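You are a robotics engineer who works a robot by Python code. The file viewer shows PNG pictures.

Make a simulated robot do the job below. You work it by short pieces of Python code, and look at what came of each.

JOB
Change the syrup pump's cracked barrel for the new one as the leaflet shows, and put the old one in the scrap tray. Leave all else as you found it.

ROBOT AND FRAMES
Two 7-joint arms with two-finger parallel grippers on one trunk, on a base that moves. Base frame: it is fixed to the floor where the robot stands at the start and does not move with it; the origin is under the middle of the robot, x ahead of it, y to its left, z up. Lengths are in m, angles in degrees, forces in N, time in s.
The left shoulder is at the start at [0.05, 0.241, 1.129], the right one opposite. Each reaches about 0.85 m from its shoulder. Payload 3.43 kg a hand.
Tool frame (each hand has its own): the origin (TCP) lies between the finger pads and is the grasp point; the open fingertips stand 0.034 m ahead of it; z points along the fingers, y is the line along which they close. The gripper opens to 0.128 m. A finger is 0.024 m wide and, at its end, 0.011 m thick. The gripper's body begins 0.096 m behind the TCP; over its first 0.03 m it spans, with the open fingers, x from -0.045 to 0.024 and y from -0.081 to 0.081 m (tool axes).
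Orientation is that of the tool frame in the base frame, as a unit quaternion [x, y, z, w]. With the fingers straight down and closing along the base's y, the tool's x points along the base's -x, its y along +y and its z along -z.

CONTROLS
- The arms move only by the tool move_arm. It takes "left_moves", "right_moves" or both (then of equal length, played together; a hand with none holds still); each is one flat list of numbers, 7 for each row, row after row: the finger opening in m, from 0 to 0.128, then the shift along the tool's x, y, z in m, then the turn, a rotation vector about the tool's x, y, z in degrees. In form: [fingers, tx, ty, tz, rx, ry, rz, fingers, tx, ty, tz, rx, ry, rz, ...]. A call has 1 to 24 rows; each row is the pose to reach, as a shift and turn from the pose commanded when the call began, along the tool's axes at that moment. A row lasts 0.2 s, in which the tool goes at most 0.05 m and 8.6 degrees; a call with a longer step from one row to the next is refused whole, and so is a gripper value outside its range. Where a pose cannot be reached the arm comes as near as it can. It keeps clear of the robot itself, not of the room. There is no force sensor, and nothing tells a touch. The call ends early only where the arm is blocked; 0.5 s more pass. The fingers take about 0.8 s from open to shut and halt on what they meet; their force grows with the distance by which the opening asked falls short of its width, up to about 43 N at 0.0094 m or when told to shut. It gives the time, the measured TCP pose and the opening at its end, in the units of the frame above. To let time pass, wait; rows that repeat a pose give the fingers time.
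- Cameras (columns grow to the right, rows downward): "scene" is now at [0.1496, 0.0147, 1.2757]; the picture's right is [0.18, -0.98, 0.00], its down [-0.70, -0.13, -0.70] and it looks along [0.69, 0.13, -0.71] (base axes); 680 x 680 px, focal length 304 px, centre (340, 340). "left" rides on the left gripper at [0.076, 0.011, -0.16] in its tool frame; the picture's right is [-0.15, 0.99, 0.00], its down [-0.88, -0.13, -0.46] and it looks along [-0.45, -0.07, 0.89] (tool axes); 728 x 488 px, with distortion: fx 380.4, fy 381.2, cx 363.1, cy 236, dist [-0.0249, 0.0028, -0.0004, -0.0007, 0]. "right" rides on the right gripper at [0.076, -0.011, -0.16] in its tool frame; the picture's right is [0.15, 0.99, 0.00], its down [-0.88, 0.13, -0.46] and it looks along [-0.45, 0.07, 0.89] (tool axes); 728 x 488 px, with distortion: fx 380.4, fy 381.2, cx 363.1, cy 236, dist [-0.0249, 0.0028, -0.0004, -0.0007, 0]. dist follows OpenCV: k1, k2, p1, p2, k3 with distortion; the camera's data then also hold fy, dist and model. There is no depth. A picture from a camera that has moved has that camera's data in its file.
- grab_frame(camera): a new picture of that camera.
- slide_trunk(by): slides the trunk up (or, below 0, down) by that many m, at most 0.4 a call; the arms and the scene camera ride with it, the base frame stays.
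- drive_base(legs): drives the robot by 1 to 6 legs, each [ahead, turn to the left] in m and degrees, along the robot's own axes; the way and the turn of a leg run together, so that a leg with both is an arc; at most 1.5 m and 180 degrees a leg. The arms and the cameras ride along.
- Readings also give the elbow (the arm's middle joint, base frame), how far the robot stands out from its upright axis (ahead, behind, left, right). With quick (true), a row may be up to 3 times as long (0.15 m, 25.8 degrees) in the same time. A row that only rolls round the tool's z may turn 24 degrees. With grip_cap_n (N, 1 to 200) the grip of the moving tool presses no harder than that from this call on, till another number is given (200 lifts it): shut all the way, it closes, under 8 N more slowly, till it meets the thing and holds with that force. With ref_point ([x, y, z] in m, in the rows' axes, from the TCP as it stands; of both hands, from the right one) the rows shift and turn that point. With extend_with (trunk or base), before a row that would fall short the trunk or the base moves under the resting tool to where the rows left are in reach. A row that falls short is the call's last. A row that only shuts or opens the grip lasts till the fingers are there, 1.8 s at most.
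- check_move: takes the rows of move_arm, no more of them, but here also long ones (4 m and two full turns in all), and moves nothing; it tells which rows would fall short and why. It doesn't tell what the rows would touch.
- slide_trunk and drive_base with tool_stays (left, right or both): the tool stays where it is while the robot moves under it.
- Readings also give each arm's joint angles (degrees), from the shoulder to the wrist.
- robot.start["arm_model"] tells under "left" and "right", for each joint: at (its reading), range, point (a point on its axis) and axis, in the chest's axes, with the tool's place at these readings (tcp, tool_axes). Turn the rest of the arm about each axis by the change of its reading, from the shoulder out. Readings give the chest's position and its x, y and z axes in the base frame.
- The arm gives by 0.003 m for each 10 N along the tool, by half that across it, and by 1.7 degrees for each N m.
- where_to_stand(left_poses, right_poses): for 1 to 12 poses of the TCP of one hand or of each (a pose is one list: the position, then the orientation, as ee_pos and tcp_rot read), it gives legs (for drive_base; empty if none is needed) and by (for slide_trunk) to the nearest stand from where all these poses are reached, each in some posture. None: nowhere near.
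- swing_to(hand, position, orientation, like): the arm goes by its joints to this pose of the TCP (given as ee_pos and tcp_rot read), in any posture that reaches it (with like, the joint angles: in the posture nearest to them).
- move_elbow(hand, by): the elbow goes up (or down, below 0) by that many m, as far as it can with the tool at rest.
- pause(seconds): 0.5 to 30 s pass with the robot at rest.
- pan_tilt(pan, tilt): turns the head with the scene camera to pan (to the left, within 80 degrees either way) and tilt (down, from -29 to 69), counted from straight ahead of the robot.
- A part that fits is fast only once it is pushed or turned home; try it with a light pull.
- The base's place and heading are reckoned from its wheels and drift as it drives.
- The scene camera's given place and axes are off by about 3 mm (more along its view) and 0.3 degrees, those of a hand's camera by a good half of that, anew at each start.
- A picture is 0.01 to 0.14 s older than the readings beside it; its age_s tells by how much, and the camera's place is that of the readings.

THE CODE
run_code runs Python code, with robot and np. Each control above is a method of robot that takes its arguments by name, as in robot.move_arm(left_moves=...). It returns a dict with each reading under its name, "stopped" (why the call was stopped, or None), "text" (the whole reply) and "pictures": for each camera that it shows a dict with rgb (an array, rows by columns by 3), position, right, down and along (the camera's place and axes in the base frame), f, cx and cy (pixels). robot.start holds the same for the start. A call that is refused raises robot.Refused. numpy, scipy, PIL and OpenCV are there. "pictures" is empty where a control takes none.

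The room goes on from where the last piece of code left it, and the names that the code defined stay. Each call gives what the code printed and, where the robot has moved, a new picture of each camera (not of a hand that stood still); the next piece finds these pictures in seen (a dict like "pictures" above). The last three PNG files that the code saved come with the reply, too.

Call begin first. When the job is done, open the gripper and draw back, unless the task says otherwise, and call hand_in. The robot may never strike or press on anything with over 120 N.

Request:
begin()

```text
The code runs in /workdir/runs/start0.
clock: 0.0
left_ee_pos: [0.3754, 0.357, 1.1137]
left_tcp_rot: [0.0, 1.0, 0.0, 0.0]
left_grip_width: 0.1281
left_joint angles: [-11.7, 126.1, 30.3, 103.2, 128.0, -94.9, 28.4]
left_elbow: [0.1068, 0.4831, 1.3125]
right_ee_pos: [0.373, -0.0035, 1.0923]
right_tcp_rot: [0.0, 1.0, 0.0, 0.0]
right_grip_width: 0.1281
right_joint angles: [102.4, 9.9, -66.9, 93.5, -75.0, 113.8, -90.8]
right_elbow: [0.3511, -0.2747, 1.2014]
trunk travel left (down, up): [-0.3, 0.101]
robot x, y, heading: [0.0036, -0.0009, -0.1]
stands out: [0.422, 0.28, 0.56, 0.338]
chest position: [0.0007, 0.0007, 1.1285]
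chest axes: [[1.0, 0.0, 0.0], [0.0, 1.0, 0.0], [0.0, 0.0, 1.0]]
head pan, tilt: [10.4, 45.5]
at 0 s; pictures: scene, right, left
```

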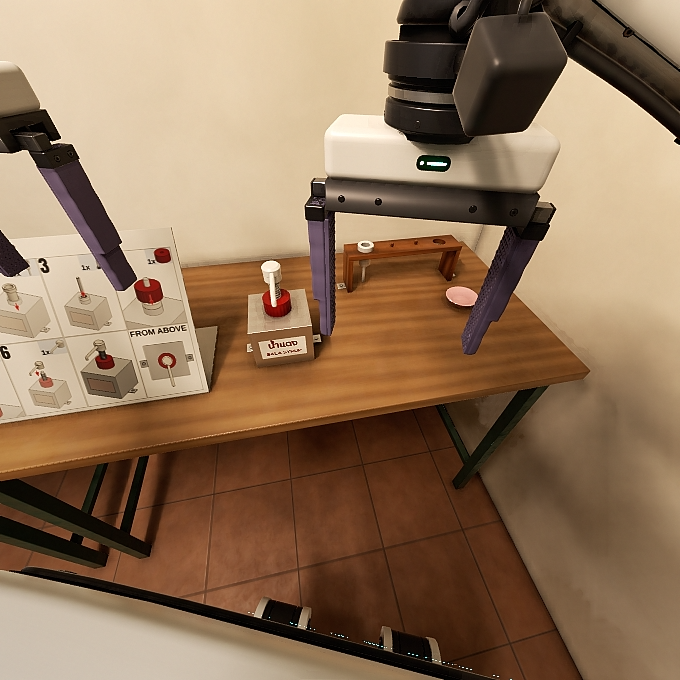

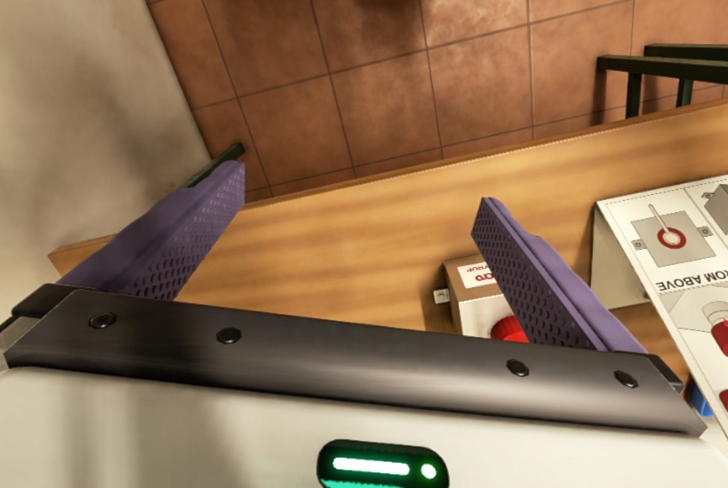

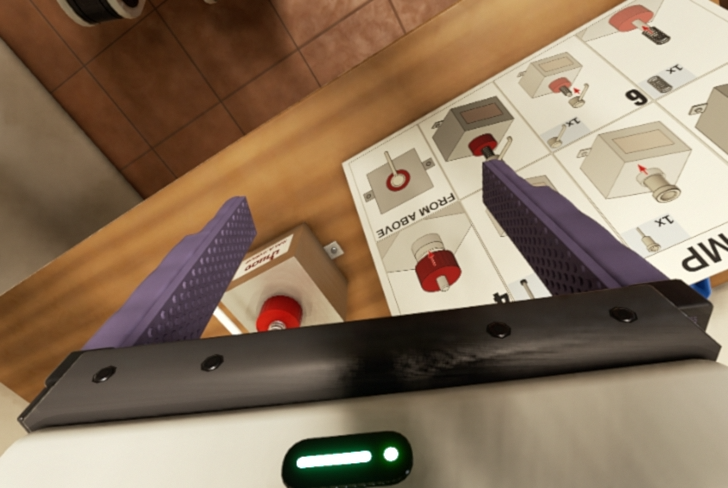

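```python
import numpy as np, cv2, json
from PIL import Image
from scipy.spatial.transform import Rotation as R
print(robot.start.keys())
print({k:v for k,v in robot.start.items() if k not in('pictures','text')})
def save(p,name,crop=None,z=1):
    im=p['rgb'] if isinstance(p,dict) else p
    if crop is not None:
        x0,y0,x1,y1=crop; im=im[y0:y1,x0:x1]
    if z!=1: im=cv2.resize(im,None,fx=z,fy=z,interpolation=cv2.INTER_CUBIC)
    Image.fromarray(im).save(name)
r=robot.pan_tilt(pan=40,tilt=42)
print(r['text'])
g=robot.grab_frame(camera='scene')
p=g['pictures']['scene']
print({k:v for k,v in p.items() if k!='rgb'})
save(p,'a.png',None,2)
```

```text
dict_keys(['stopped', 'text', 'clock', 'left_ee_pos', 'left_tcp_rot', 'left_grip_width', 'left_joint angles', 'left_elbow', 'right_ee_pos', 'right_tcp_rot', 'right_grip_width', 'right_joint angles', 'right_elbow', 'trunk travel left (down, up)', 'robot x, y, heading', 'stands out', 'chest position', 'chest axes', 'head pan, tilt', 'pictures', 'arm_model'])
{'stopped': None, 'clock': 0.0, 'left_ee_pos': [0.3754, 0.357, 1.1137], 'left_tcp_rot': [0.0, 1.0, 0.0, 0.0], 'left_grip_width': 0.1281, 'left_joint angles': [-11.7, 126.1, 30.3, 103.2, 128.0, -94.9, 28.4], 'left_elbow': [0.1068, 0.4831, 1.3125], 'right_ee_pos': [0.373, -0.0035, 1.0923], 'right_tcp_rot': [0.0, 1.0, 0.0, 0.0], 'right_grip_width': 0.1281, 'right_joint angles': [102.4, 9.9, -66.9, 93.5, -75.0, 113.8, -90.8], 'right_elbow': [0.3511, -0.2747, 1.2014], 'trunk travel left (down, up)': [-0.3, 0.101], 'robot x, y, heading': [0.0036, -0.0009, -0.1], 'stands out': [0.422, 0.28, 0.56, 0.338], 'chest position': [0.0007, 0.0007, 1.1285], 'chest axes': [[1.0, 0.0, 0.0], [0.0, 1.0, 0.0], [0.0, 0.0, 1.0]], 'head pan, tilt': [10.4, 45.5], 'arm_model': {'left': {'at': [-11.68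, 126.07, 30.25, 103.21, 127.96, -94.9, 28.39], 'range': [[-66.0, 170.0], [-23.0, 147.0], [-147.0, 147.0], [2.0, 144.0], [-164.0, 164.0], [-115.0, 115.0], [-172.0, 172.0]], 'point': [[0.05, 0.1768, 0.0], [0.05, 0.2412, 0.0], [0.0611, 0.3163, 0.0536], [0.1055, 0.4858, 0.1832], [0.1962, 0.4547, 0.2037], [0.3751, 0.3581, 0.2213], [0.3751, 0.3581, 0.1663]], 'axis': [[0.0, -1.0, 0.0], [0.9793, 0.0, -0.2025], [-0.1192, -0.8083, -0.5766], [0.3519, 0.5086, -0.7858], [-0.8766, 0.4734, -0.0862], [-0.4752, -0.8799, 0.0004], [-0.0005, 0.0007, 1.0]], 'slides': [False, False, False, False, False, False, False], 'tcp': [0.3752, 0.358, -0.0147], 'tool_axes': [[-1.0, -0.0003, -0.0005], [-0.0003, 1.0, -0.0007], [0.0005, -0.0007, -1.0]]}, 'right': {'at': [102.37, 9.92, -66.86, 93.47, -75.04, 113.84, -90.76], 'range': [[-66.0, 170.0], [-23.0, 147.0], [-147.0, 147.0], [2.0, 144.0], [-164.0, 164.0], [-115.0, 115.0], [-172.0, 172.0]], 'point': [[0.05, -0.1767, 0.0], [0.05, -0.2411, 0.0], [0.1395, -0.2572, 0.0196], [0.3497, -0.2764, 0.0738], [0.3701, -0.191, 0.1173], [0.3726, -0.0044, 0.1998], [0.3726, -0.0044, 0.1448]], 'axis': [[0.0, -1.0, 0.0], [0.2143, 0.0, -0.9768], [0.9622, -0.1722, 0.2111], [-0.2632, -0.3871, 0.8837], [0.0121, 0.9146, 0.4043], [-0.9999, 0.0132, 0.0001], [-0.0001, 0.0, -1.0]], 'slides': [False, False, False, False, False, False, False], 'tcp': [0.3726, -0.0044, -0.0362], 'tool_axes': [[-1.0, -0.0002, 0.0001], [-0.0002, 1.0, 0.0], [-0.0001, 0.0, -1.0]]}}}
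clock: 1.3
left_ee_pos: [0.3754, 0.357, 1.1137]
left_tcp_rot: [0.0, 1.0, 0.0, 0.0]
left_grip_width: 0.1281
left_joint angles: [-11.7, 126.1, 30.3, 103.2, 128.0, -94.9, 28.4]
left_elbow: [0.1068, 0.4831, 1.3125]
right_ee_pos: [0.373, -0.0035, 1.0924]
right_tcp_rot: [0.0, 1.0, 0.0, 0.0]
right_grip_width: 0.1281
right_joint angles: [102.4, 9.9, -66.9, 93.5, -75.0, 113.8, -90.8]
right_elbow: [0.3511, -0.2747, 1.2014]
trunk travel left (down, up): [-0.3, 0.101]
robot x, y, heading: [0.0036, -0.0009, -0.1]
stands out: [0.422, 0.28, 0.559, 0.338]
chest position: [0.0007, 0.0007, 1.1284]
chest axes: [[1.0, 0.0, 0.0], [0.0, 1.0, 0.0], [0.0, 0.0, 1.0]]
head pan, tilt: [40.0, 42.0]
{'position': array([0.1341, 0.0537, 1.2808]), 'right': array([ 0.6425, -0.7663,  0.    ]), 'down': array([-0.5127, -0.4299, -0.7431]), 'along': array([ 0.5694,  0.4775, -0.6691]), 'f': 303.5, 'cx': 340.0, 'cy': 340.0, 'age_s': 0.036}
at 1 s; pictures: scene, a.png
```

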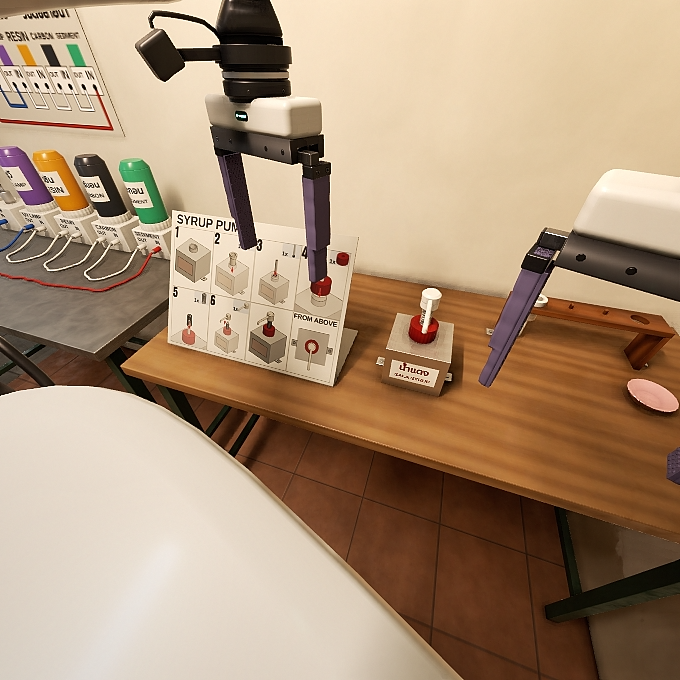

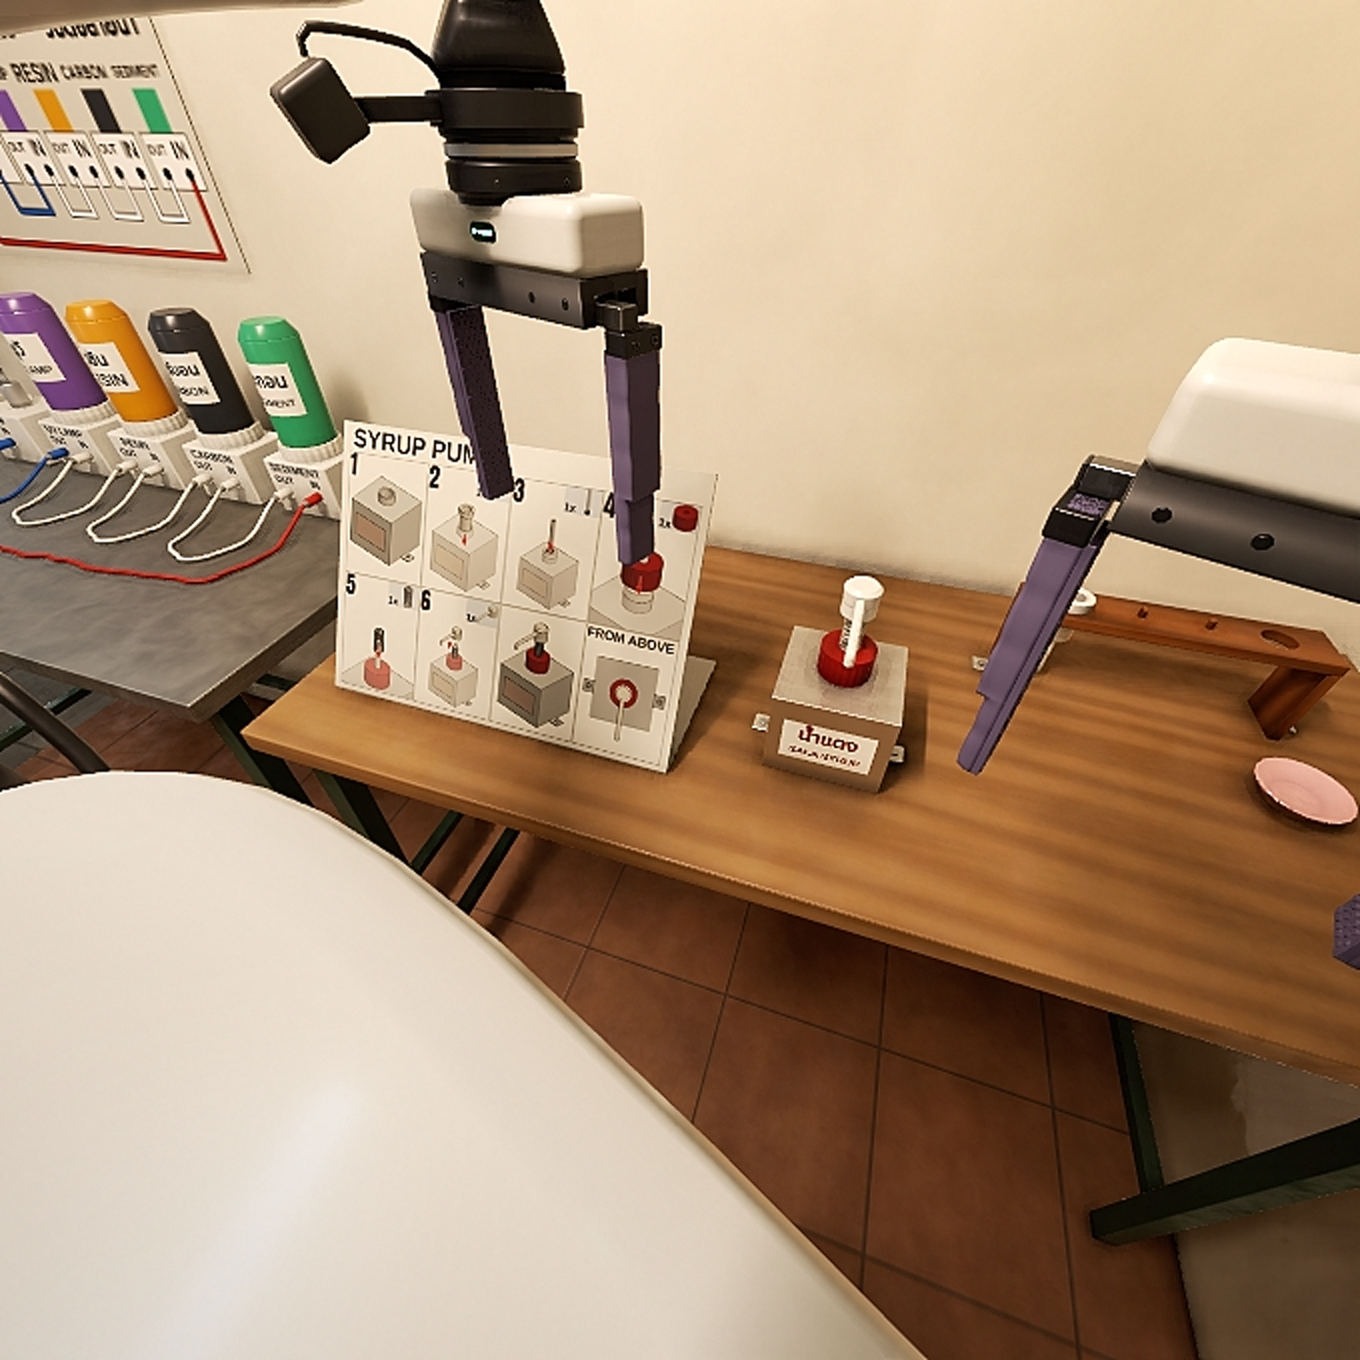

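```python
DIST=np.array([-0.0249,0.0028,-0.0004,-0.0007,0])
def Kof(p):
    return np.array([[p['f'],0,p['cx']],[0,p.get('fy',p['f']),p['cy']],[0,0,1.]])
def ray(p,u,v):
    K=Kof(p)
    if 'dist' in p and p['dist'] is not None:
        x,y=cv2.undistortPoints(np.array([[[u,v]]],float),K,np.array(p['dist'],float))[0,0]
    else:
        x,y=(u-K[0,2])/K[0,0],(v-K[1,2])/K[1,1]
    d=np.array(p['along'])+x*np.array(p['right'])+y*np.array(p['down'])
    return np.array(p['position'],float),d/np.linalg.norm(d)
def proj(p,P):
    P=np.atleast_2d(np.array(P,float))-np.array(p['position'])
    c=np.stack([P@np.array(p['right']),P@np.array(p['down']),P@np.array(p['along'])],1)
    d=np.array(p['dist'],float) if 'dist' in p and p['dist'] is not None else np.zeros(5)
    uv=cv2.projectPoints(c,np.zeros(3),np.zeros(3),Kof(p),d)[0][:,0]
    return uv if len(uv)>1 else uv[0]
def tri(obs):
    A=np.zeros((3,3));b=np.zeros(3);rs=[]
    for p,u,v in obs:
        o,d=ray(p,u,v);M=np.eye(3)-np.outer(d,d);A+=M;b+=M@o;rs.append((o,d))
    X=np.linalg.solve(A,b)
    return X,[round(float(np.linalg.norm(np.cross(X-o,d))),4) for o,d in rs]
def onz(p,u,v,z):
    o,d=ray(p,u,v);return o+d*(z-o[2])/d[2]
S0=robot.start['pictures']
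print({k:v for k,v in S0['left'].items() if k!='rgb'})
P1=p
print('leaflet BR',tri([(S0['scene'],209,391),(S0['right'],597,202),(S0['left'],342,162),(P1,333,385)]))
print('collar',tri([(S0['scene'],277,299),(S0['left'],279,314),(P1,423,326)]))
print('head',tri([(S0['scene'],271,266),(P1,431,293)]))
print('box top front left',tri([(S0['scene'],247,333),(S0['left'],290,258),(P1,386,349)]))
print('box bot front right',tri([(S0['scene'],313,359),(S0['right'],443,261),(P1,440,396)]))
X=tri([(S0['scene'],209,391),(S0['right'],597,202),(S0['left'],342,162),(P1,333,385)])[0]
zt=X[2]
for n,uv in dict(tableFR=(590,371),tableF=(100,455),dish=(461,297),rackL=(347,291),rackR=(447,280),tableBR=(470,250)).items(): print(n,onz(S0['scene'],*uv,zt))
for n,uv in dict(tableFL=(121,367),leafBL=(168,343),back=(400,282)).items(): print(n,onz(P1,*uv,zt))
```

```text
{'position': array([0.2996, 0.3688, 1.2744]), 'right': array([ 1.446e-01,  9.895e-01, -4.000e-04]), 'down': array([ 0.8805, -0.1285,  0.4561]), 'along': array([ 0.4513, -0.0663, -0.8899]), 'f': 380.4, 'cx': 363.1, 'cy': 236.0, 'fy': 381.2, 'dist': array([-0.0249,  0.0028, -0.0004, -0.0007,  0.    ]), 'model': 'radial', 'age_s': 0.046}
leaflet BR (array([0.43539655, 0.3218289 , 0.79089339]), [0.0018, 0.0037, 0.0014, 0.0029])
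collar (array([0.5831498 , 0.22165938, 0.90882221]), [0.0062, 0.0069, 0.001])
head (array([0.62740148, 0.2377619 , 0.95751387]), [0.0013, 0.0013])
box top front left (array([0.50837693, 0.25236042, 0.88903961]), [0.0013, 0.0027, 0.0036])
box bot front right (array([0.56191867, 0.14549478, 0.77787609]), [0.0046, 0.0037, 0.001])
tableFR [ 0.62282946 -0.41537345  0.79089339]
tableF [0.28822299 0.43837394 0.79089339]
dish [ 0.82873847 -0.18023068  0.79089339]
rackL [0.80071488 0.11558653 0.79089339]
rackR [ 0.90118085 -0.14919141  0.79089339]
tableBR [ 1.08370715 -0.23083085  0.79089339]
tableFL [0.17419634 0.71485582 0.79089339]
leafBL [0.279102   0.71096617 0.79089339]
back [0.87245548 0.43306866 0.79089339]
at 1 s; pictures: none, as the robot has not moved
```

```python
print('leaflet TR',tri([(S0['scene'],172,228),(P1,358,237)]))
ST={}
def upd(r):
    for k,v in r.items():
        if k not in('pictures','text'): ST[k]=v
    return r
upd(g)
def pose(h):
    return np.array(ST[h+'_ee_pos'],float),R.from_quat(ST[h+'_tcp_rot'])
CMD={h:pose(h) for h in('left','right')}
GR={'left':0.128,'right':0.128}
def sync(h): CMD[h]=pose(h)
def rows_to(h,targets,step=0.04,astep=8.0,start=None):
    # targets: list of (pos,Rot,grip) -> list of absolute rows
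    p0,R0=start if start else CMD[h]; out=[]
    for t in targets:
        p1,R1,g1=t[:3]
        st=t[3] if len(t)>3 else step
        p1=np.array(p1,float)
        rv=(R0.inv()*R1).as_rotvec(degrees=True)
        n=int(max(1,np.ceil(np.linalg.norm(p1-p0)/st-1e-6),np.ceil(np.linalg.norm(rv)/astep-1e-6)))
        for i in range(1,n+1):
            out.append((p0+(p1-p0)*i/n,R0*R.from_rotvec(rv*i/n,degrees=True),g1))
        p0,R0=p1,R1
    return out
def rel(h,rows):
    p0,R0=CMD[h];fl=[]
    for p,Rr,g_ in rows:
        fl+= [float(g_)]+[float(x) for x in R0.inv().apply(p-p0)]+[float(x) for x in (R0.inv()*Rr).as_rotvec(degrees=True)]
    return fl
def brief(h):
    p,Rr=pose(h);pc,Rc=CMD[h]
    print(h,'pos',p,'err mm',np.round((p-pc)*1000,1),'rot err',np.round((Rr*Rc.inv()).as_rotvec(degrees=True),2),'grip',ST[h+'_grip_width'],'J',ST[h+'_joint angles'],'t',ST['clock'])
def play(h,rows,quiet=False,**kw):
    r=None
    for i in range(0,len(rows),24):
        ch=rows[i:i+24]
        r=upd(robot.move_arm(**{h+'_moves':rel(h,ch)},**kw))
        CMD[h]=(ch[-1][0],ch[-1][1]);GR[h]=ch[-1][2]
        if r['stopped']:
            print('STOPPED',r['stopped']);print(r['text']);brief(h);sync(h);return r
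    if not quiet: brief(h)
    return r
def go(h,p=None,Rr=None,g=None,step=0.04,astep=8.0,quiet=False,**kw):
    p=CMD[h][0] if p is None else p
    Rr=CMD[h][1] if Rr is None else Rr
    g=GR[h] if g is None else g
    return play(h,rows_to(h,[(p,Rr,g)],step,astep),quiet=quiet,**kw)
def chk(h,targets):
    r=robot.check_move(**{h+'_moves':rel(h,[(np.array(t[0],float),t[1],GR[h]) for t in targets])})
    print(r['text']);return r
def Rtool(heading,pitch,roll=0):
    # pitch: 90 = straight down, 0 = horizontal along heading; roll 0: camera behind/below; roll 180: camera ahead/above
    return R.from_euler('z',heading,degrees=True)*R.from_euler('y',-(90-pitch),degrees=True)*R.from_quat([0,1,0,0])*R.from_euler('z',roll,degrees=True)
def snap(c):
    r=upd(robot.grab_frame(camera=c));return r['pictures'][c]
CAMP={'left':np.array([0.076,0.011,-0.16]),'right':np.array([0.076,-0.011,-0.16])}
print(Rtool(21,45).as_matrix())
Rt=Rtool(21,65)
print(Rt.apply([-0.45,-0.07,0.89]),Rt.apply(CAMP['left']))
chk('left',[([0.30,0.42,1.08],Rt)])
chk('left',[([0.30,0.42,1.08],Rtool(21,20,180))])
```

```text
leaflet TR (array([0.61074414, 0.40596956, 1.02734959]), [0.0007, 0.0007])
Traceback (most recent call last):
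  File "code3", line 11, in <module>
    CMD={h:pose(h) for h in('left','right')}
           ~~~~^^^
  File "code3", line 10, in pose
    return np.array(ST[h+'_ee_pos'],float),R.from_quat(ST[h+'_tcp_rot'])
                    ~~^^^^^^^^^^^^^
KeyError: 'left_ee_pos'
at 1 s; pictures: none, as the robot has not moved
```

```python
upd(r)
CMD={h:pose(h) for h in('left','right')}
GR={'left':0.128,'right':0.128}
def sync(h): CMD[h]=pose(h)
def rows_to(h,targets,step=0.04,astep=8.0,start=None):
    p0,R0=start if start else CMD[h]; out=[]
    for t in targets:
        p1,R1,g1=t[:3]
        st=t[3] if len(t)>3 else step
        p1=np.array(p1,float)
        rv=(R0.inv()*R1).as_rotvec(degrees=True)
        n=int(max(1,np.ceil(np.linalg.norm(p1-p0)/st-1e-6),np.ceil(np.linalg.norm(rv)/astep-1e-6)))
        for i in range(1,n+1):
            out.append((p0+(p1-p0)*i/n,R0*R.from_rotvec(rv*i/n,degrees=True),g1))
        p0,R0=p1,R1
    return out
def rel(h,rows):
    p0,R0=CMD[h];fl=[]
    for p,Rr,g_ in rows:
        fl+= [float(g_)]+[float(x) for x in R0.inv().apply(p-p0)]+[float(x) for x in (R0.inv()*Rr).as_rotvec(degrees=True)]
    return fl
def brief(h):
    p,Rr=pose(h);pc,Rc=CMD[h]
    print(h,'pos',p,'err mm',np.round((p-pc)*1000,1),'rot err',np.round((Rr*Rc.inv()).as_rotvec(degrees=True),2),'grip',ST[h+'_grip_width'],'J',ST[h+'_joint angles'],'t',ST['clock'])
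def play(h,rows,quiet=False,**kw):
    r=None
    for i in range(0,len(rows),24):
        ch=rows[i:i+24]
        r=upd(robot.move_arm(**{h+'_moves':rel(h,ch)},**kw))
        CMD[h]=(ch[-1][0],ch[-1][1]);GR[h]=ch[-1][2]
        if r['stopped']:
            print('STOPPED',r['stopped']);print(r['text']);brief(h);sync(h);return r
    if not quiet: brief(h)
    return r
def go(h,p=None,Rr=None,g=None,step=0.04,astep=8.0,quiet=False,**kw):
    p=CMD[h][0] if p is None else p
    Rr=CMD[h][1] if Rr is None else Rr
    g=GR[h] if g is None else g
    return play(h,rows_to(h,[(p,Rr,g)],step,astep),quiet=quiet,**kw)
def chk(h,targets):
    r=robot.check_move(**{h+'_moves':rel(h,[(np.array(t[0],float),t[1],GR[h]) for t in targets])})
    print(r['text']);return r
def Rtool(heading,pitch,roll=0):
    return R.from_euler('z',heading,degrees=True)*R.from_euler('y',-(90-pitch),degrees=True)*R.from_quat([0,1,0,0])*R.from_euler('z',roll,degrees=True)
def snap(c):
    r=robot.grab_frame(camera=c);return r['pictures'][c]
CAMP={'left':np.array([0.076,0.011,-0.16]),'right':np.array([0.076,-0.011,-0.16])}
print(Rtool(21,45).as_matrix())
Rt=Rtool(21,65)
print(Rt.apply([-0.45,-0.07,0.89]),Rt.apply(CAMP['left']))
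chk('left',[([0.30,0.42,1.08],Rt)])
chk('left',[([0.30,0.42,1.08],Rtool(21,20,180))])
```

```text
[[-0.66014105 -0.35836795  0.66014105]
 [-0.25340441  0.93358043  0.25340441]
 [-0.70710678  0.         -0.70710678]]
[ 0.75698364  0.21559865 -0.61643571] [-0.1313742  -0.03864724  0.11289026]
every row is in reach
left hand would fall short: row 1 (row 1: joint 4 at its end (1 is at the shoulder); short by 0.046 m and 70.0 degrees; the last pose is in reach with the trunk moved by -0.2 m; with extend_with the robot looks for a place from which the rows are in reach)
at 1 s; pictures: scene
```

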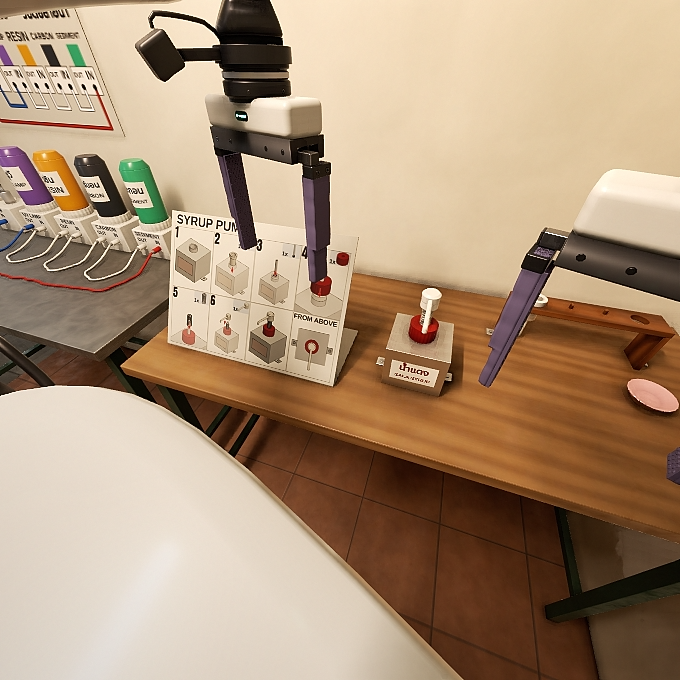

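```python
r=go('left',[0.36,0.52,1.085],Rtool(28,62))
def rot180(im): return np.ascontiguousarray(im[::-1,::-1])
pl=snap('left')
save(rot180(pl['rgb']),'a.png',None,2)
```

```text
left pos [0.3618 0.5214 1.086 ] err mm [1.8 1.4 1. ] rot err [-0.3   0.02 -0.05] grip 0.1281 J [3.2, 78.9, 41.5, 116.3, 76.0, -115.4, 40.2] t 3.1
at 3 s; pictures: scene, left, a.png
```

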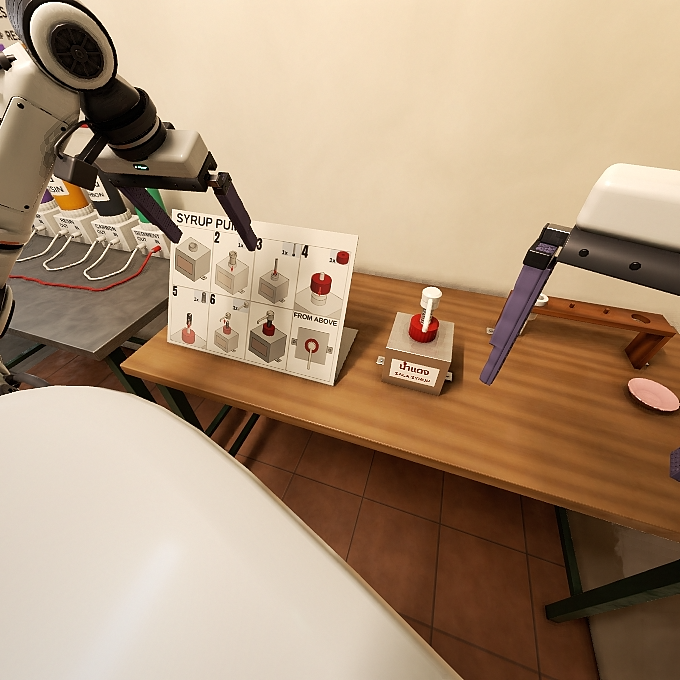

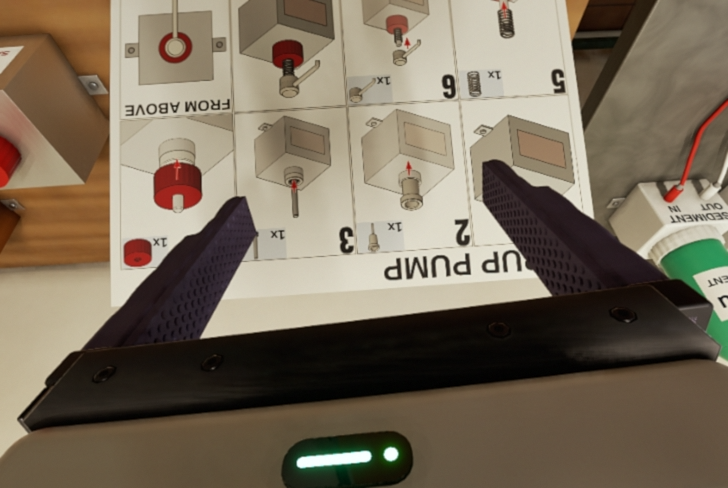

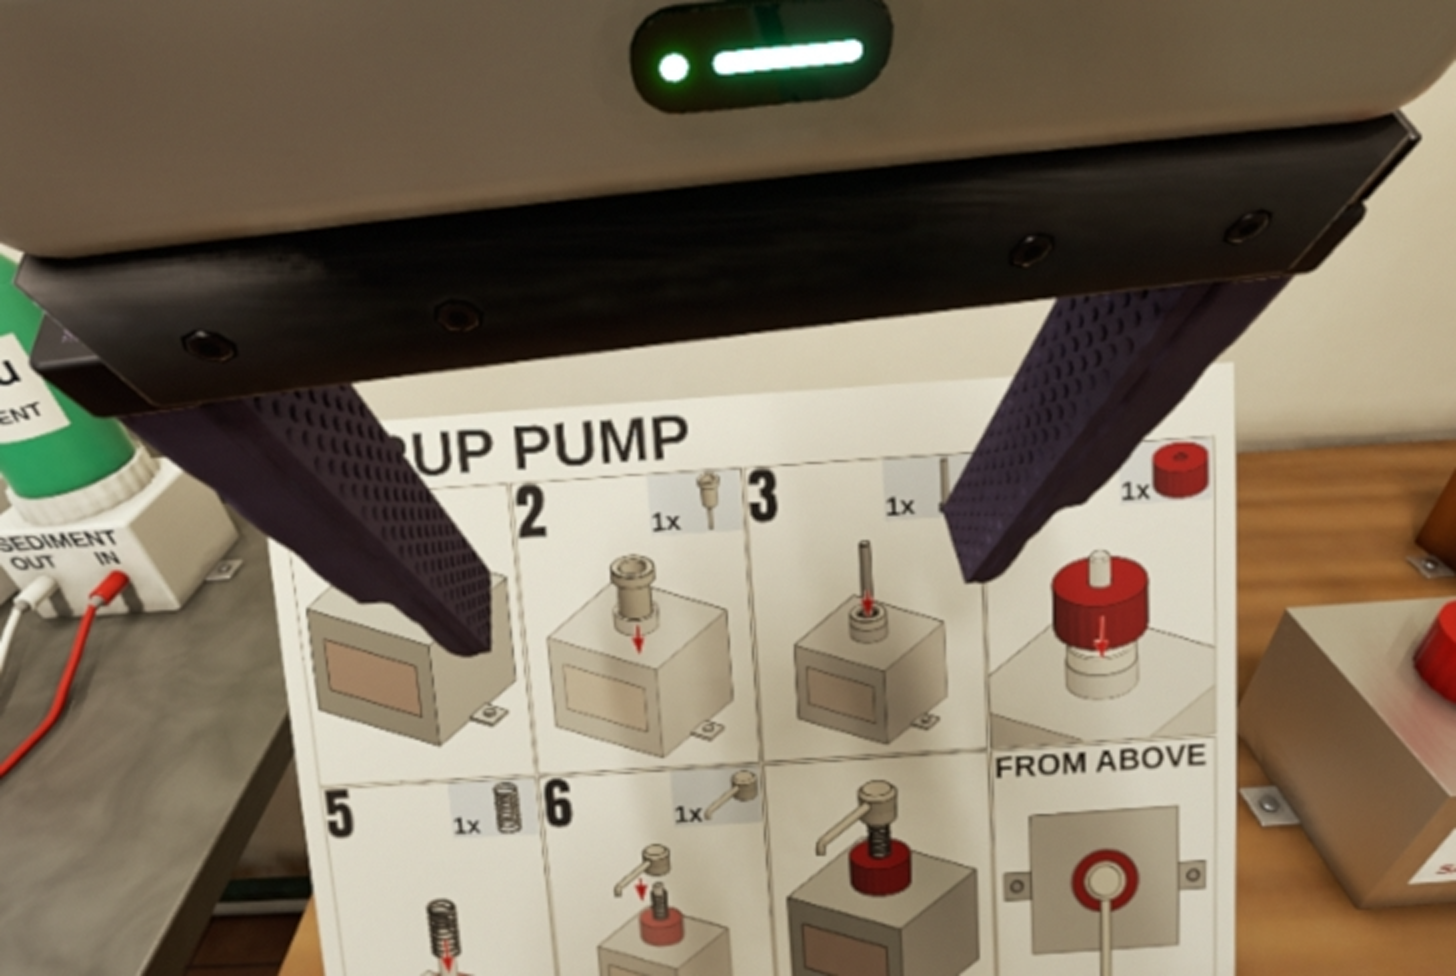

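```python
r=go('left',[0.44,0.48,1.01],Rtool(28,66))
pl2=snap('left')
save(rot180(pl2['rgb']),'a.png',(100,180,640,488),3)
r=go('left',[0.37,0.52,0.94],Rtool(28,66))
pl3=snap('left')
save(rot180(pl3['rgb']),'b.png',(60,180,660,488),2.6)
```

```text
left pos [0.4433 0.4815 1.01  ] err mm [3.3 1.5 0. ] rot err [ 0.05 -0.02  0.17] grip 0.1281 J [-13.7, 99.3, 25.7, 111.2, 83.5, -83.1, 53.2] t 4.3
left pos [0.373  0.5187 0.9399] err mm [ 3.  -1.3 -0.1] rot err [-0.09 -0.29 -0.  ] grip 0.1281 J [-15.2, 63.2, 39.8, 121.7, 60.8, -103.0, 36.8] t 5.4
at 5 s; pictures: scene, left, a.png, b.png
```

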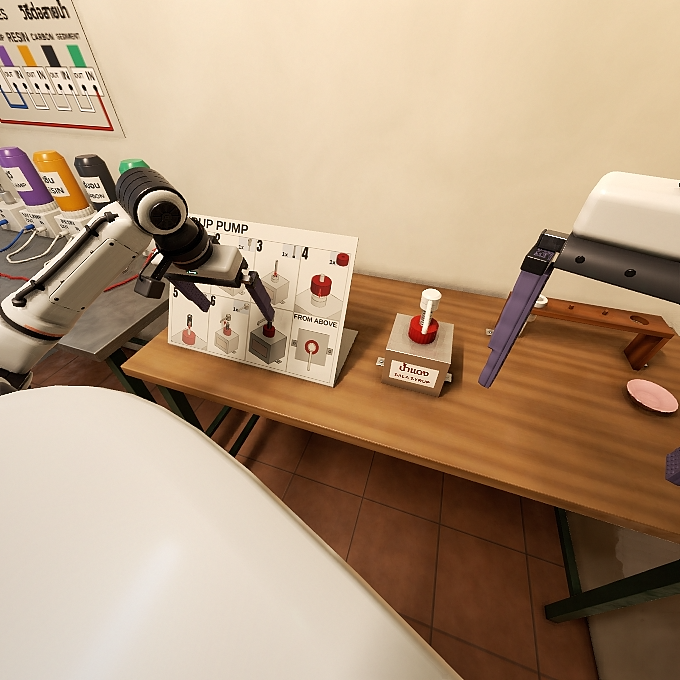

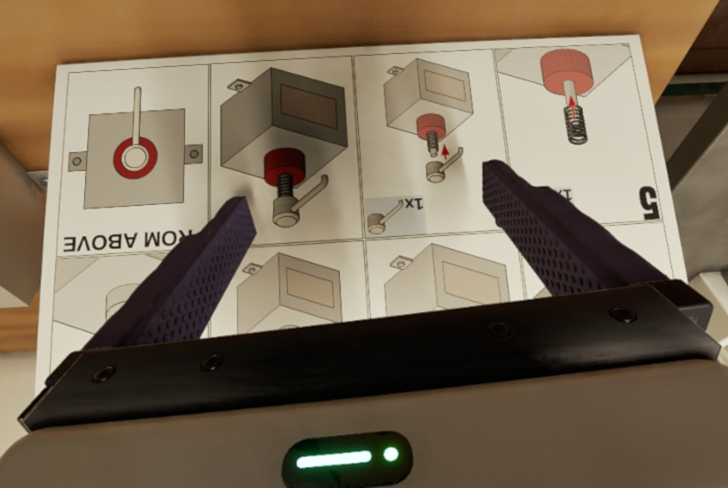

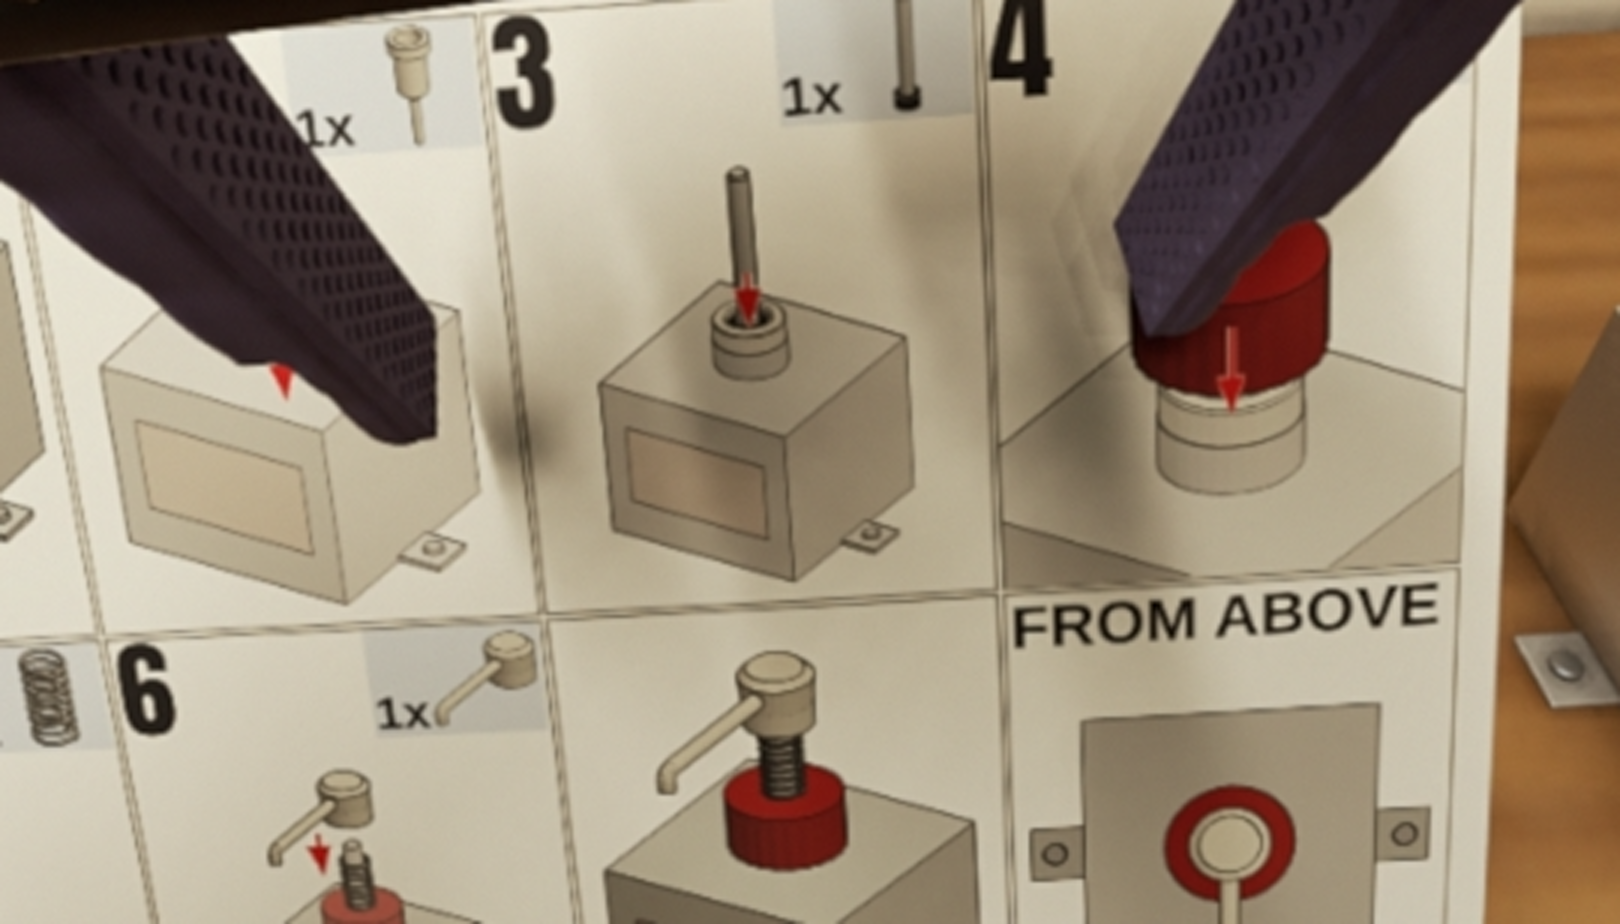

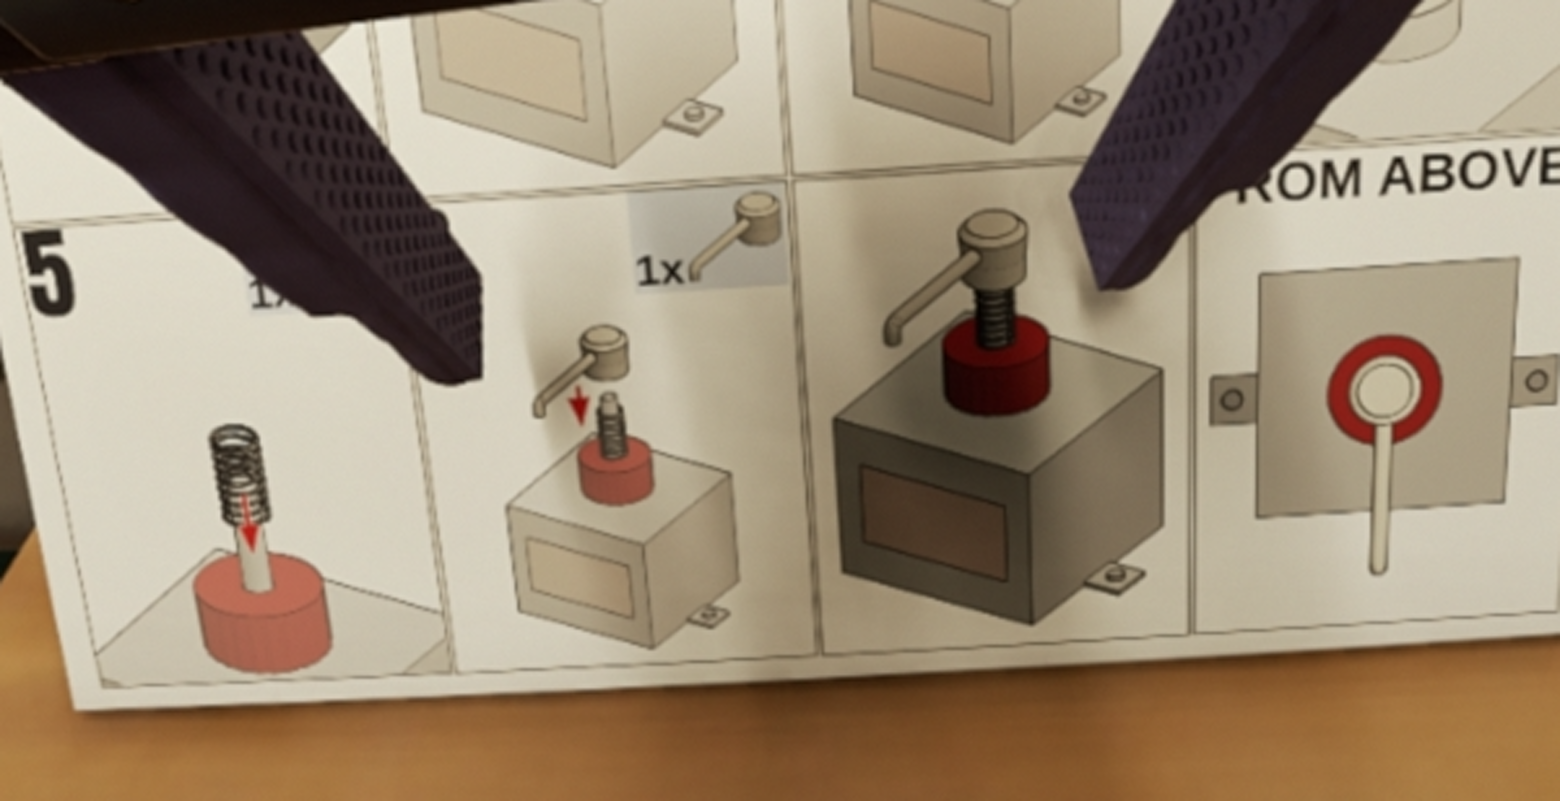

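```python
r=go('left',[0.36,0.50,1.12],Rtool(21,75))
chk('right',[([0.66,-0.06,1.05],Rtool(21,70))])
r=go('right',[0.66,-0.06,1.05],Rtool(21,70))
pr1=snap('right')
save(rot180(pr1['rgb']),'a.png',None,2)
r=upd(robot.pan_tilt(pan=12,tilt=38))
ps=snap('scene');save(ps,'b.png',(140,200,560,480),3)
```

```text
left pos [0.3605 0.5021 1.1194] err mm [ 0.5  2.1 -0.6] rot err [-0.06 -0.2   0.02] grip 0.1281 J [-7.0, 95.4, 45.2, 103.0, 95.5, -113.4, 36.5] t 7.4
every row is in reach
right pos [ 0.6596 -0.0653  1.0467] err mm [-0.4 -5.3 -3.3] rot err [ 0.15 -0.01  0.09] grip 0.1281 J [102.9, 9.0, -86.0, 48.9, -90.9, 83.9, -160.4] t 9.6
at 11 s; pictures: scene, right, left, a.png, b.png
```

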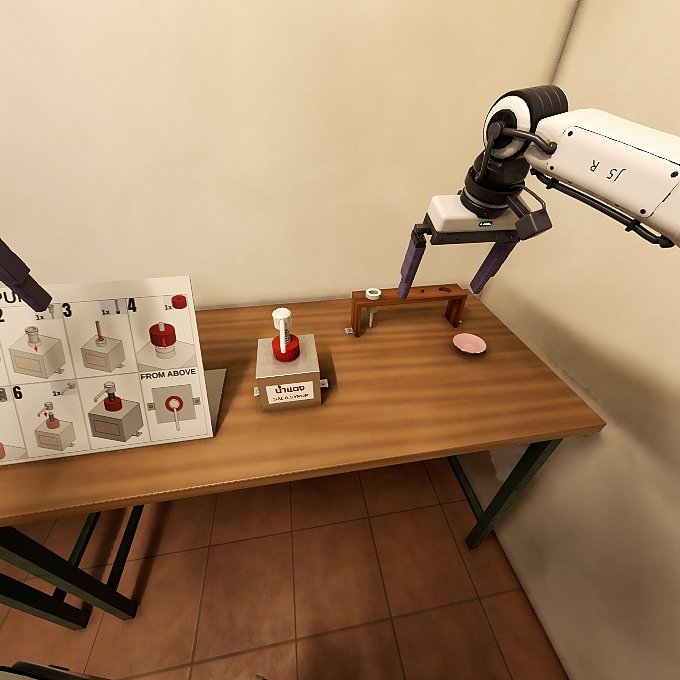

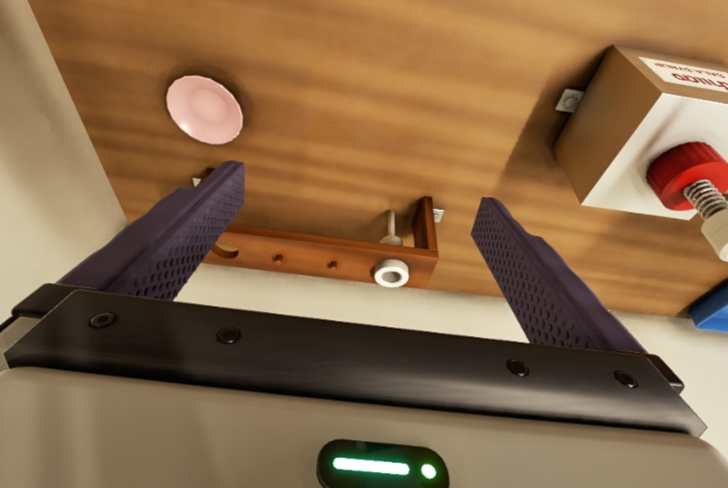

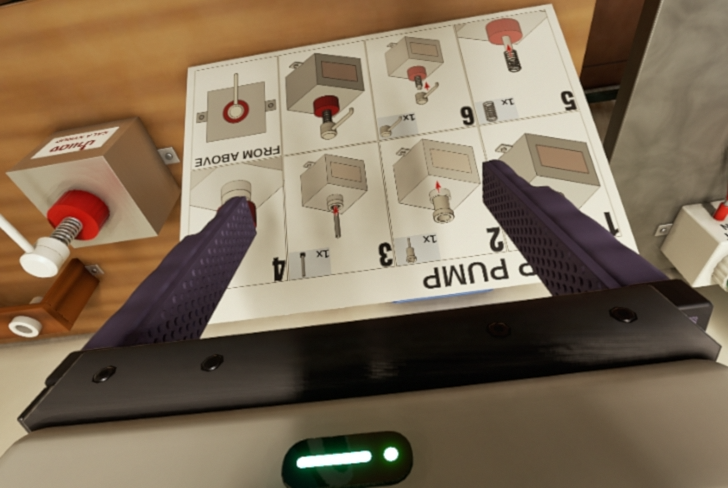

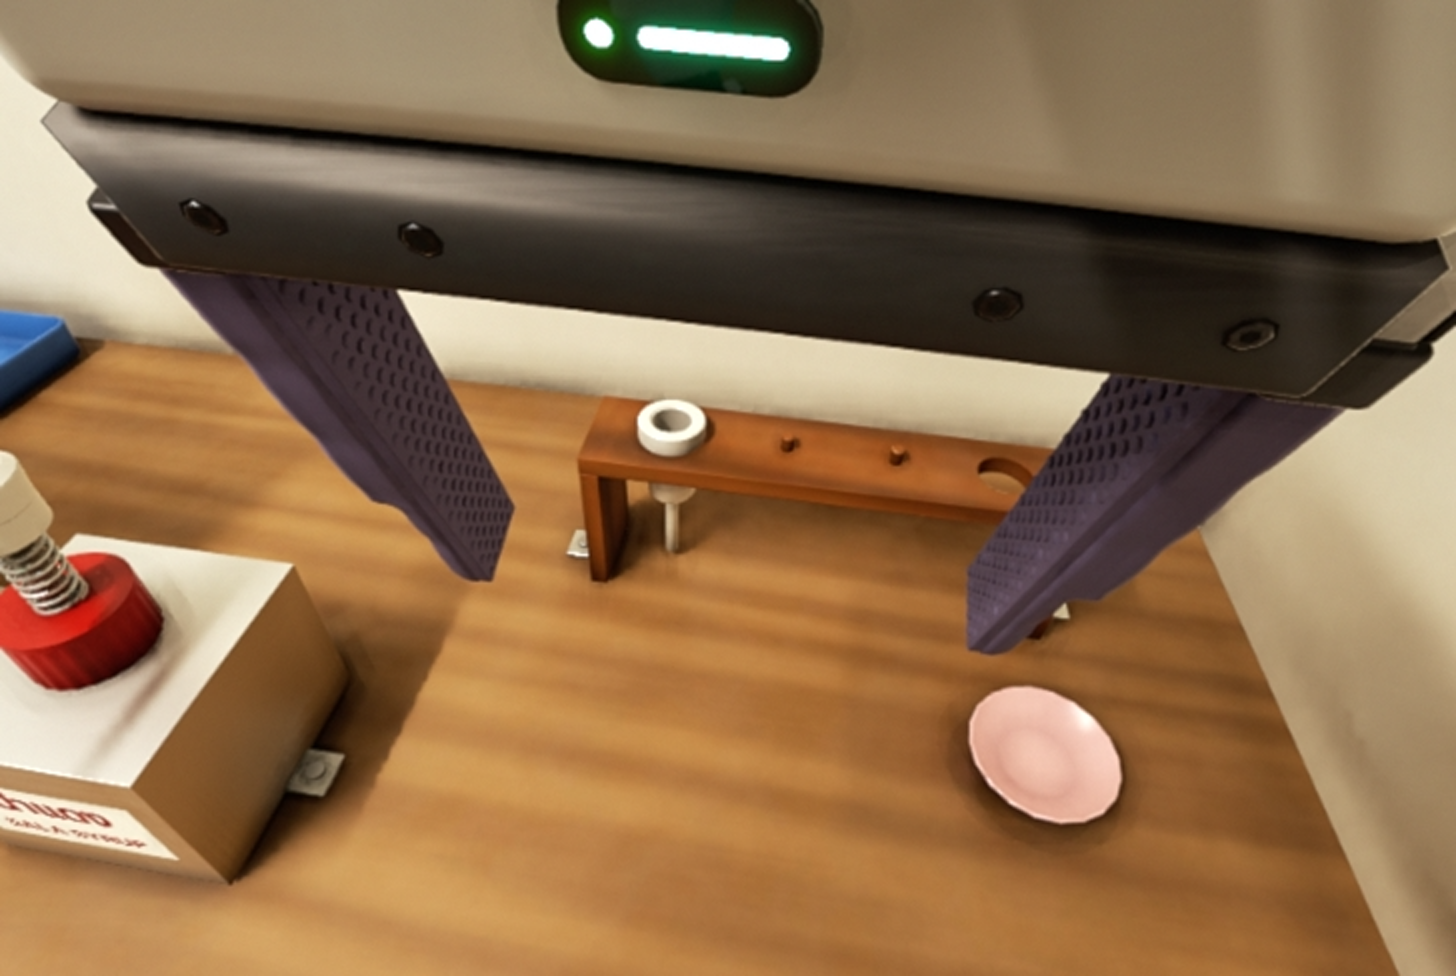

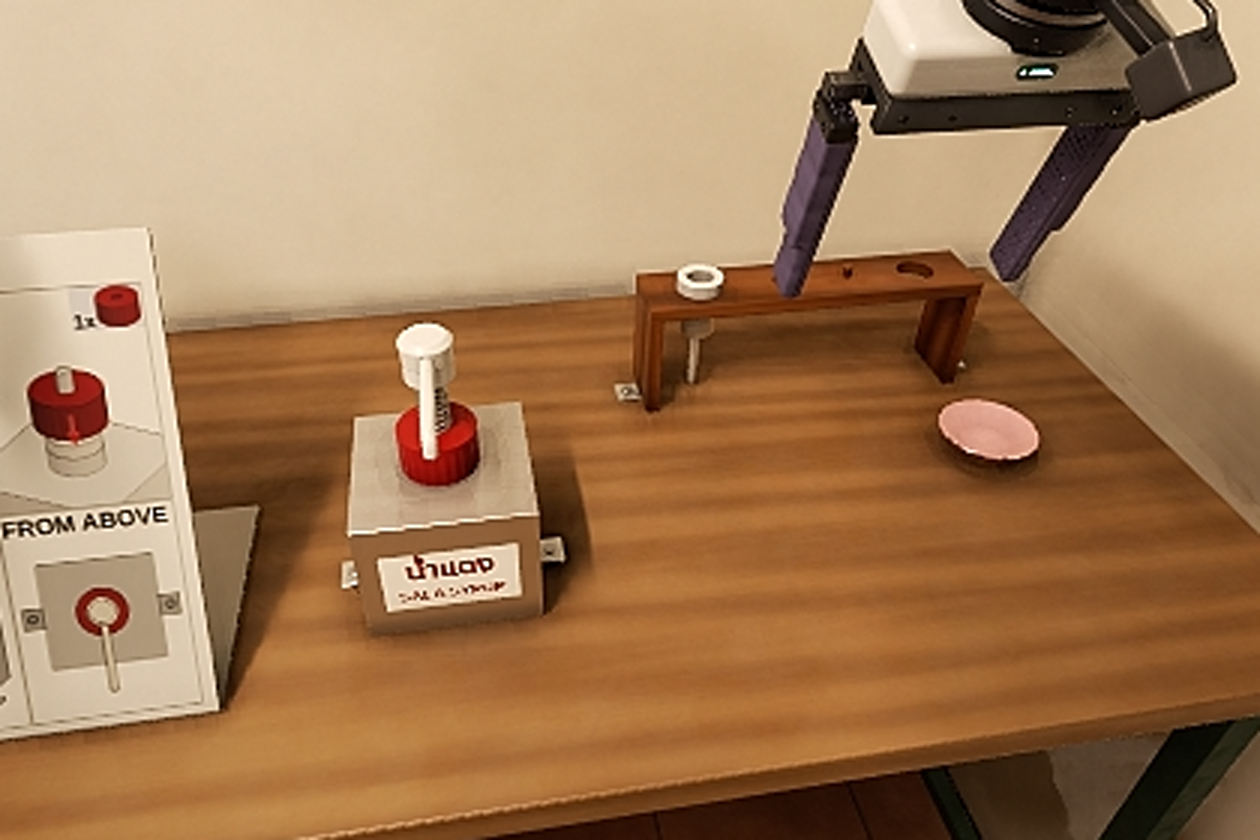

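```python
brief('right');brief('left')
print(ST)
print('tray corner',onz(pr1,689,310,0.81), onz(pr1,700,330,0.81))
print('barrel new',tri([(pr1,391,276),(ps,373,292.5),(S0['scene'],366,244)]))
print('peg1',tri([(pr1,334,266),(P1,571,305)]),'peg2',tri([(pr1,279,260),(P1,606,311),(ps,422.3,289.5)]))
print('dish',tri([(pr1,205,110),(ps,469.5,343.5),(P1,653,395)]))
print('box',tri([(pr1,612,45),(ps,321,404.5),(P1,440,396)]),tri([(pr1,663,94),(ps,320,371),(P1,450,364)]),tri([(pr1,582,205),(ps,314,334.5),(P1,454,324)]))
chk('left',[([0.62,0.55,1.17],Rtool(21,85))])
```

```text
right pos [ 0.6591 -0.0614  1.0474] err mm [-0.9 -1.4 -2.6] rot err [ 0.15 -0.01  0.09] grip 0.1281 J [102.9, 8.8, -86.0, 48.8, -90.9, 83.9, -160.3] t 10.9
left pos [0.3588 0.5027 1.1185] err mm [-1.2  2.7 -1.5] rot err [-0.06 -0.2   0.02] grip 0.1281 J [-6.9, 94.8, 45.2, 103.5, 95.1, -113.5, 36.6] t 10.9
{'stopped': None, 'taken': '', 'clock': 10.9, 'left_ee_pos': [0.3588, 0.5027, 1.1185], 'left_tcp_rot': [-0.181, 0.975, 0.023, 0.13], 'left_grip_width': 0.1281, 'left_joint angles': [-6.9, 94.8, 45.2, 103.5, 95.1, -113.5, 36.6], 'left_elbow': [0.0684, 0.5486, 1.1708], 'right_ee_pos': [0.6591, -0.0614, 1.0474], 'right_tcp_rot': [-0.18, 0.968, 0.033, 0.171], 'right_grip_width': 0.1281, 'right_joint angles': [102.9, 8.8, -86.0, 48.8, -90.9, 83.9, -160.3], 'right_elbow': [0.3529, -0.2703, 1.1992], 'trunk travel left (down, up)': [-0.3, 0.101], 'robot x, y, heading': [0.0036, -0.0009, -0.1], 'stands out': [0.708, 0.28, 0.606, 0.334], 'chest position': [-0.0013, -0.0003, 1.1286], 'chest axes': [[1.0, 0.0, 0.0], [0.0, 1.0, 0.0], [0.0, 0.0, 1.0]], 'head pan, tilt': [12.1, 38.1], "left joints allow a turn about the tool's z of": [200.0, -130.0], "right joints allow a turn about the tool's z of": [330.0, -10.0]}
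tray corner [0.76400122 0.61061872 0.81      ] [0.79023473 0.69318766 0.81      ]
barrel new (array([0.858007  , 0.07905559, 0.89657259]), [0.0027, 0.0019, 0.0026])
peg1 (array([0.88692139, 0.01533021, 0.886882  ]), [0.001, 0.001]) peg2 (array([ 0.90893004, -0.04655009,  0.88984911]), [0.0013, 0.0011, 0.0024])
dish (array([ 0.82443315, -0.18281595,  0.79447386]), [0.0015, 0.0019, 0.0007])
box (array([0.56026118, 0.14502661, 0.78036951]), [0.001, 0.0018, 0.0009]) (array([0.55988941, 0.14565672, 0.87734136]), [0.0004, 0.0023, 0.0025]) (array([0.67099728, 0.18917962, 0.87844794]), [0.0003, 0.0011, 0.0012])
left hand would fall short: row 1 (row 1: joint 2 at its end (1 is at the shoulder); short by 0.068 m and 3.0 degrees; no clear posture reaches the last pose from here; it does with the base 0.2 m ahead and 0.0 to the left; it does with the tool turned by [11.0, -28.0, 0.0] degrees about the base axes; with extend_with the robot looks for a place from which the rows are in reach)
at 11 s; pictures: scene
```

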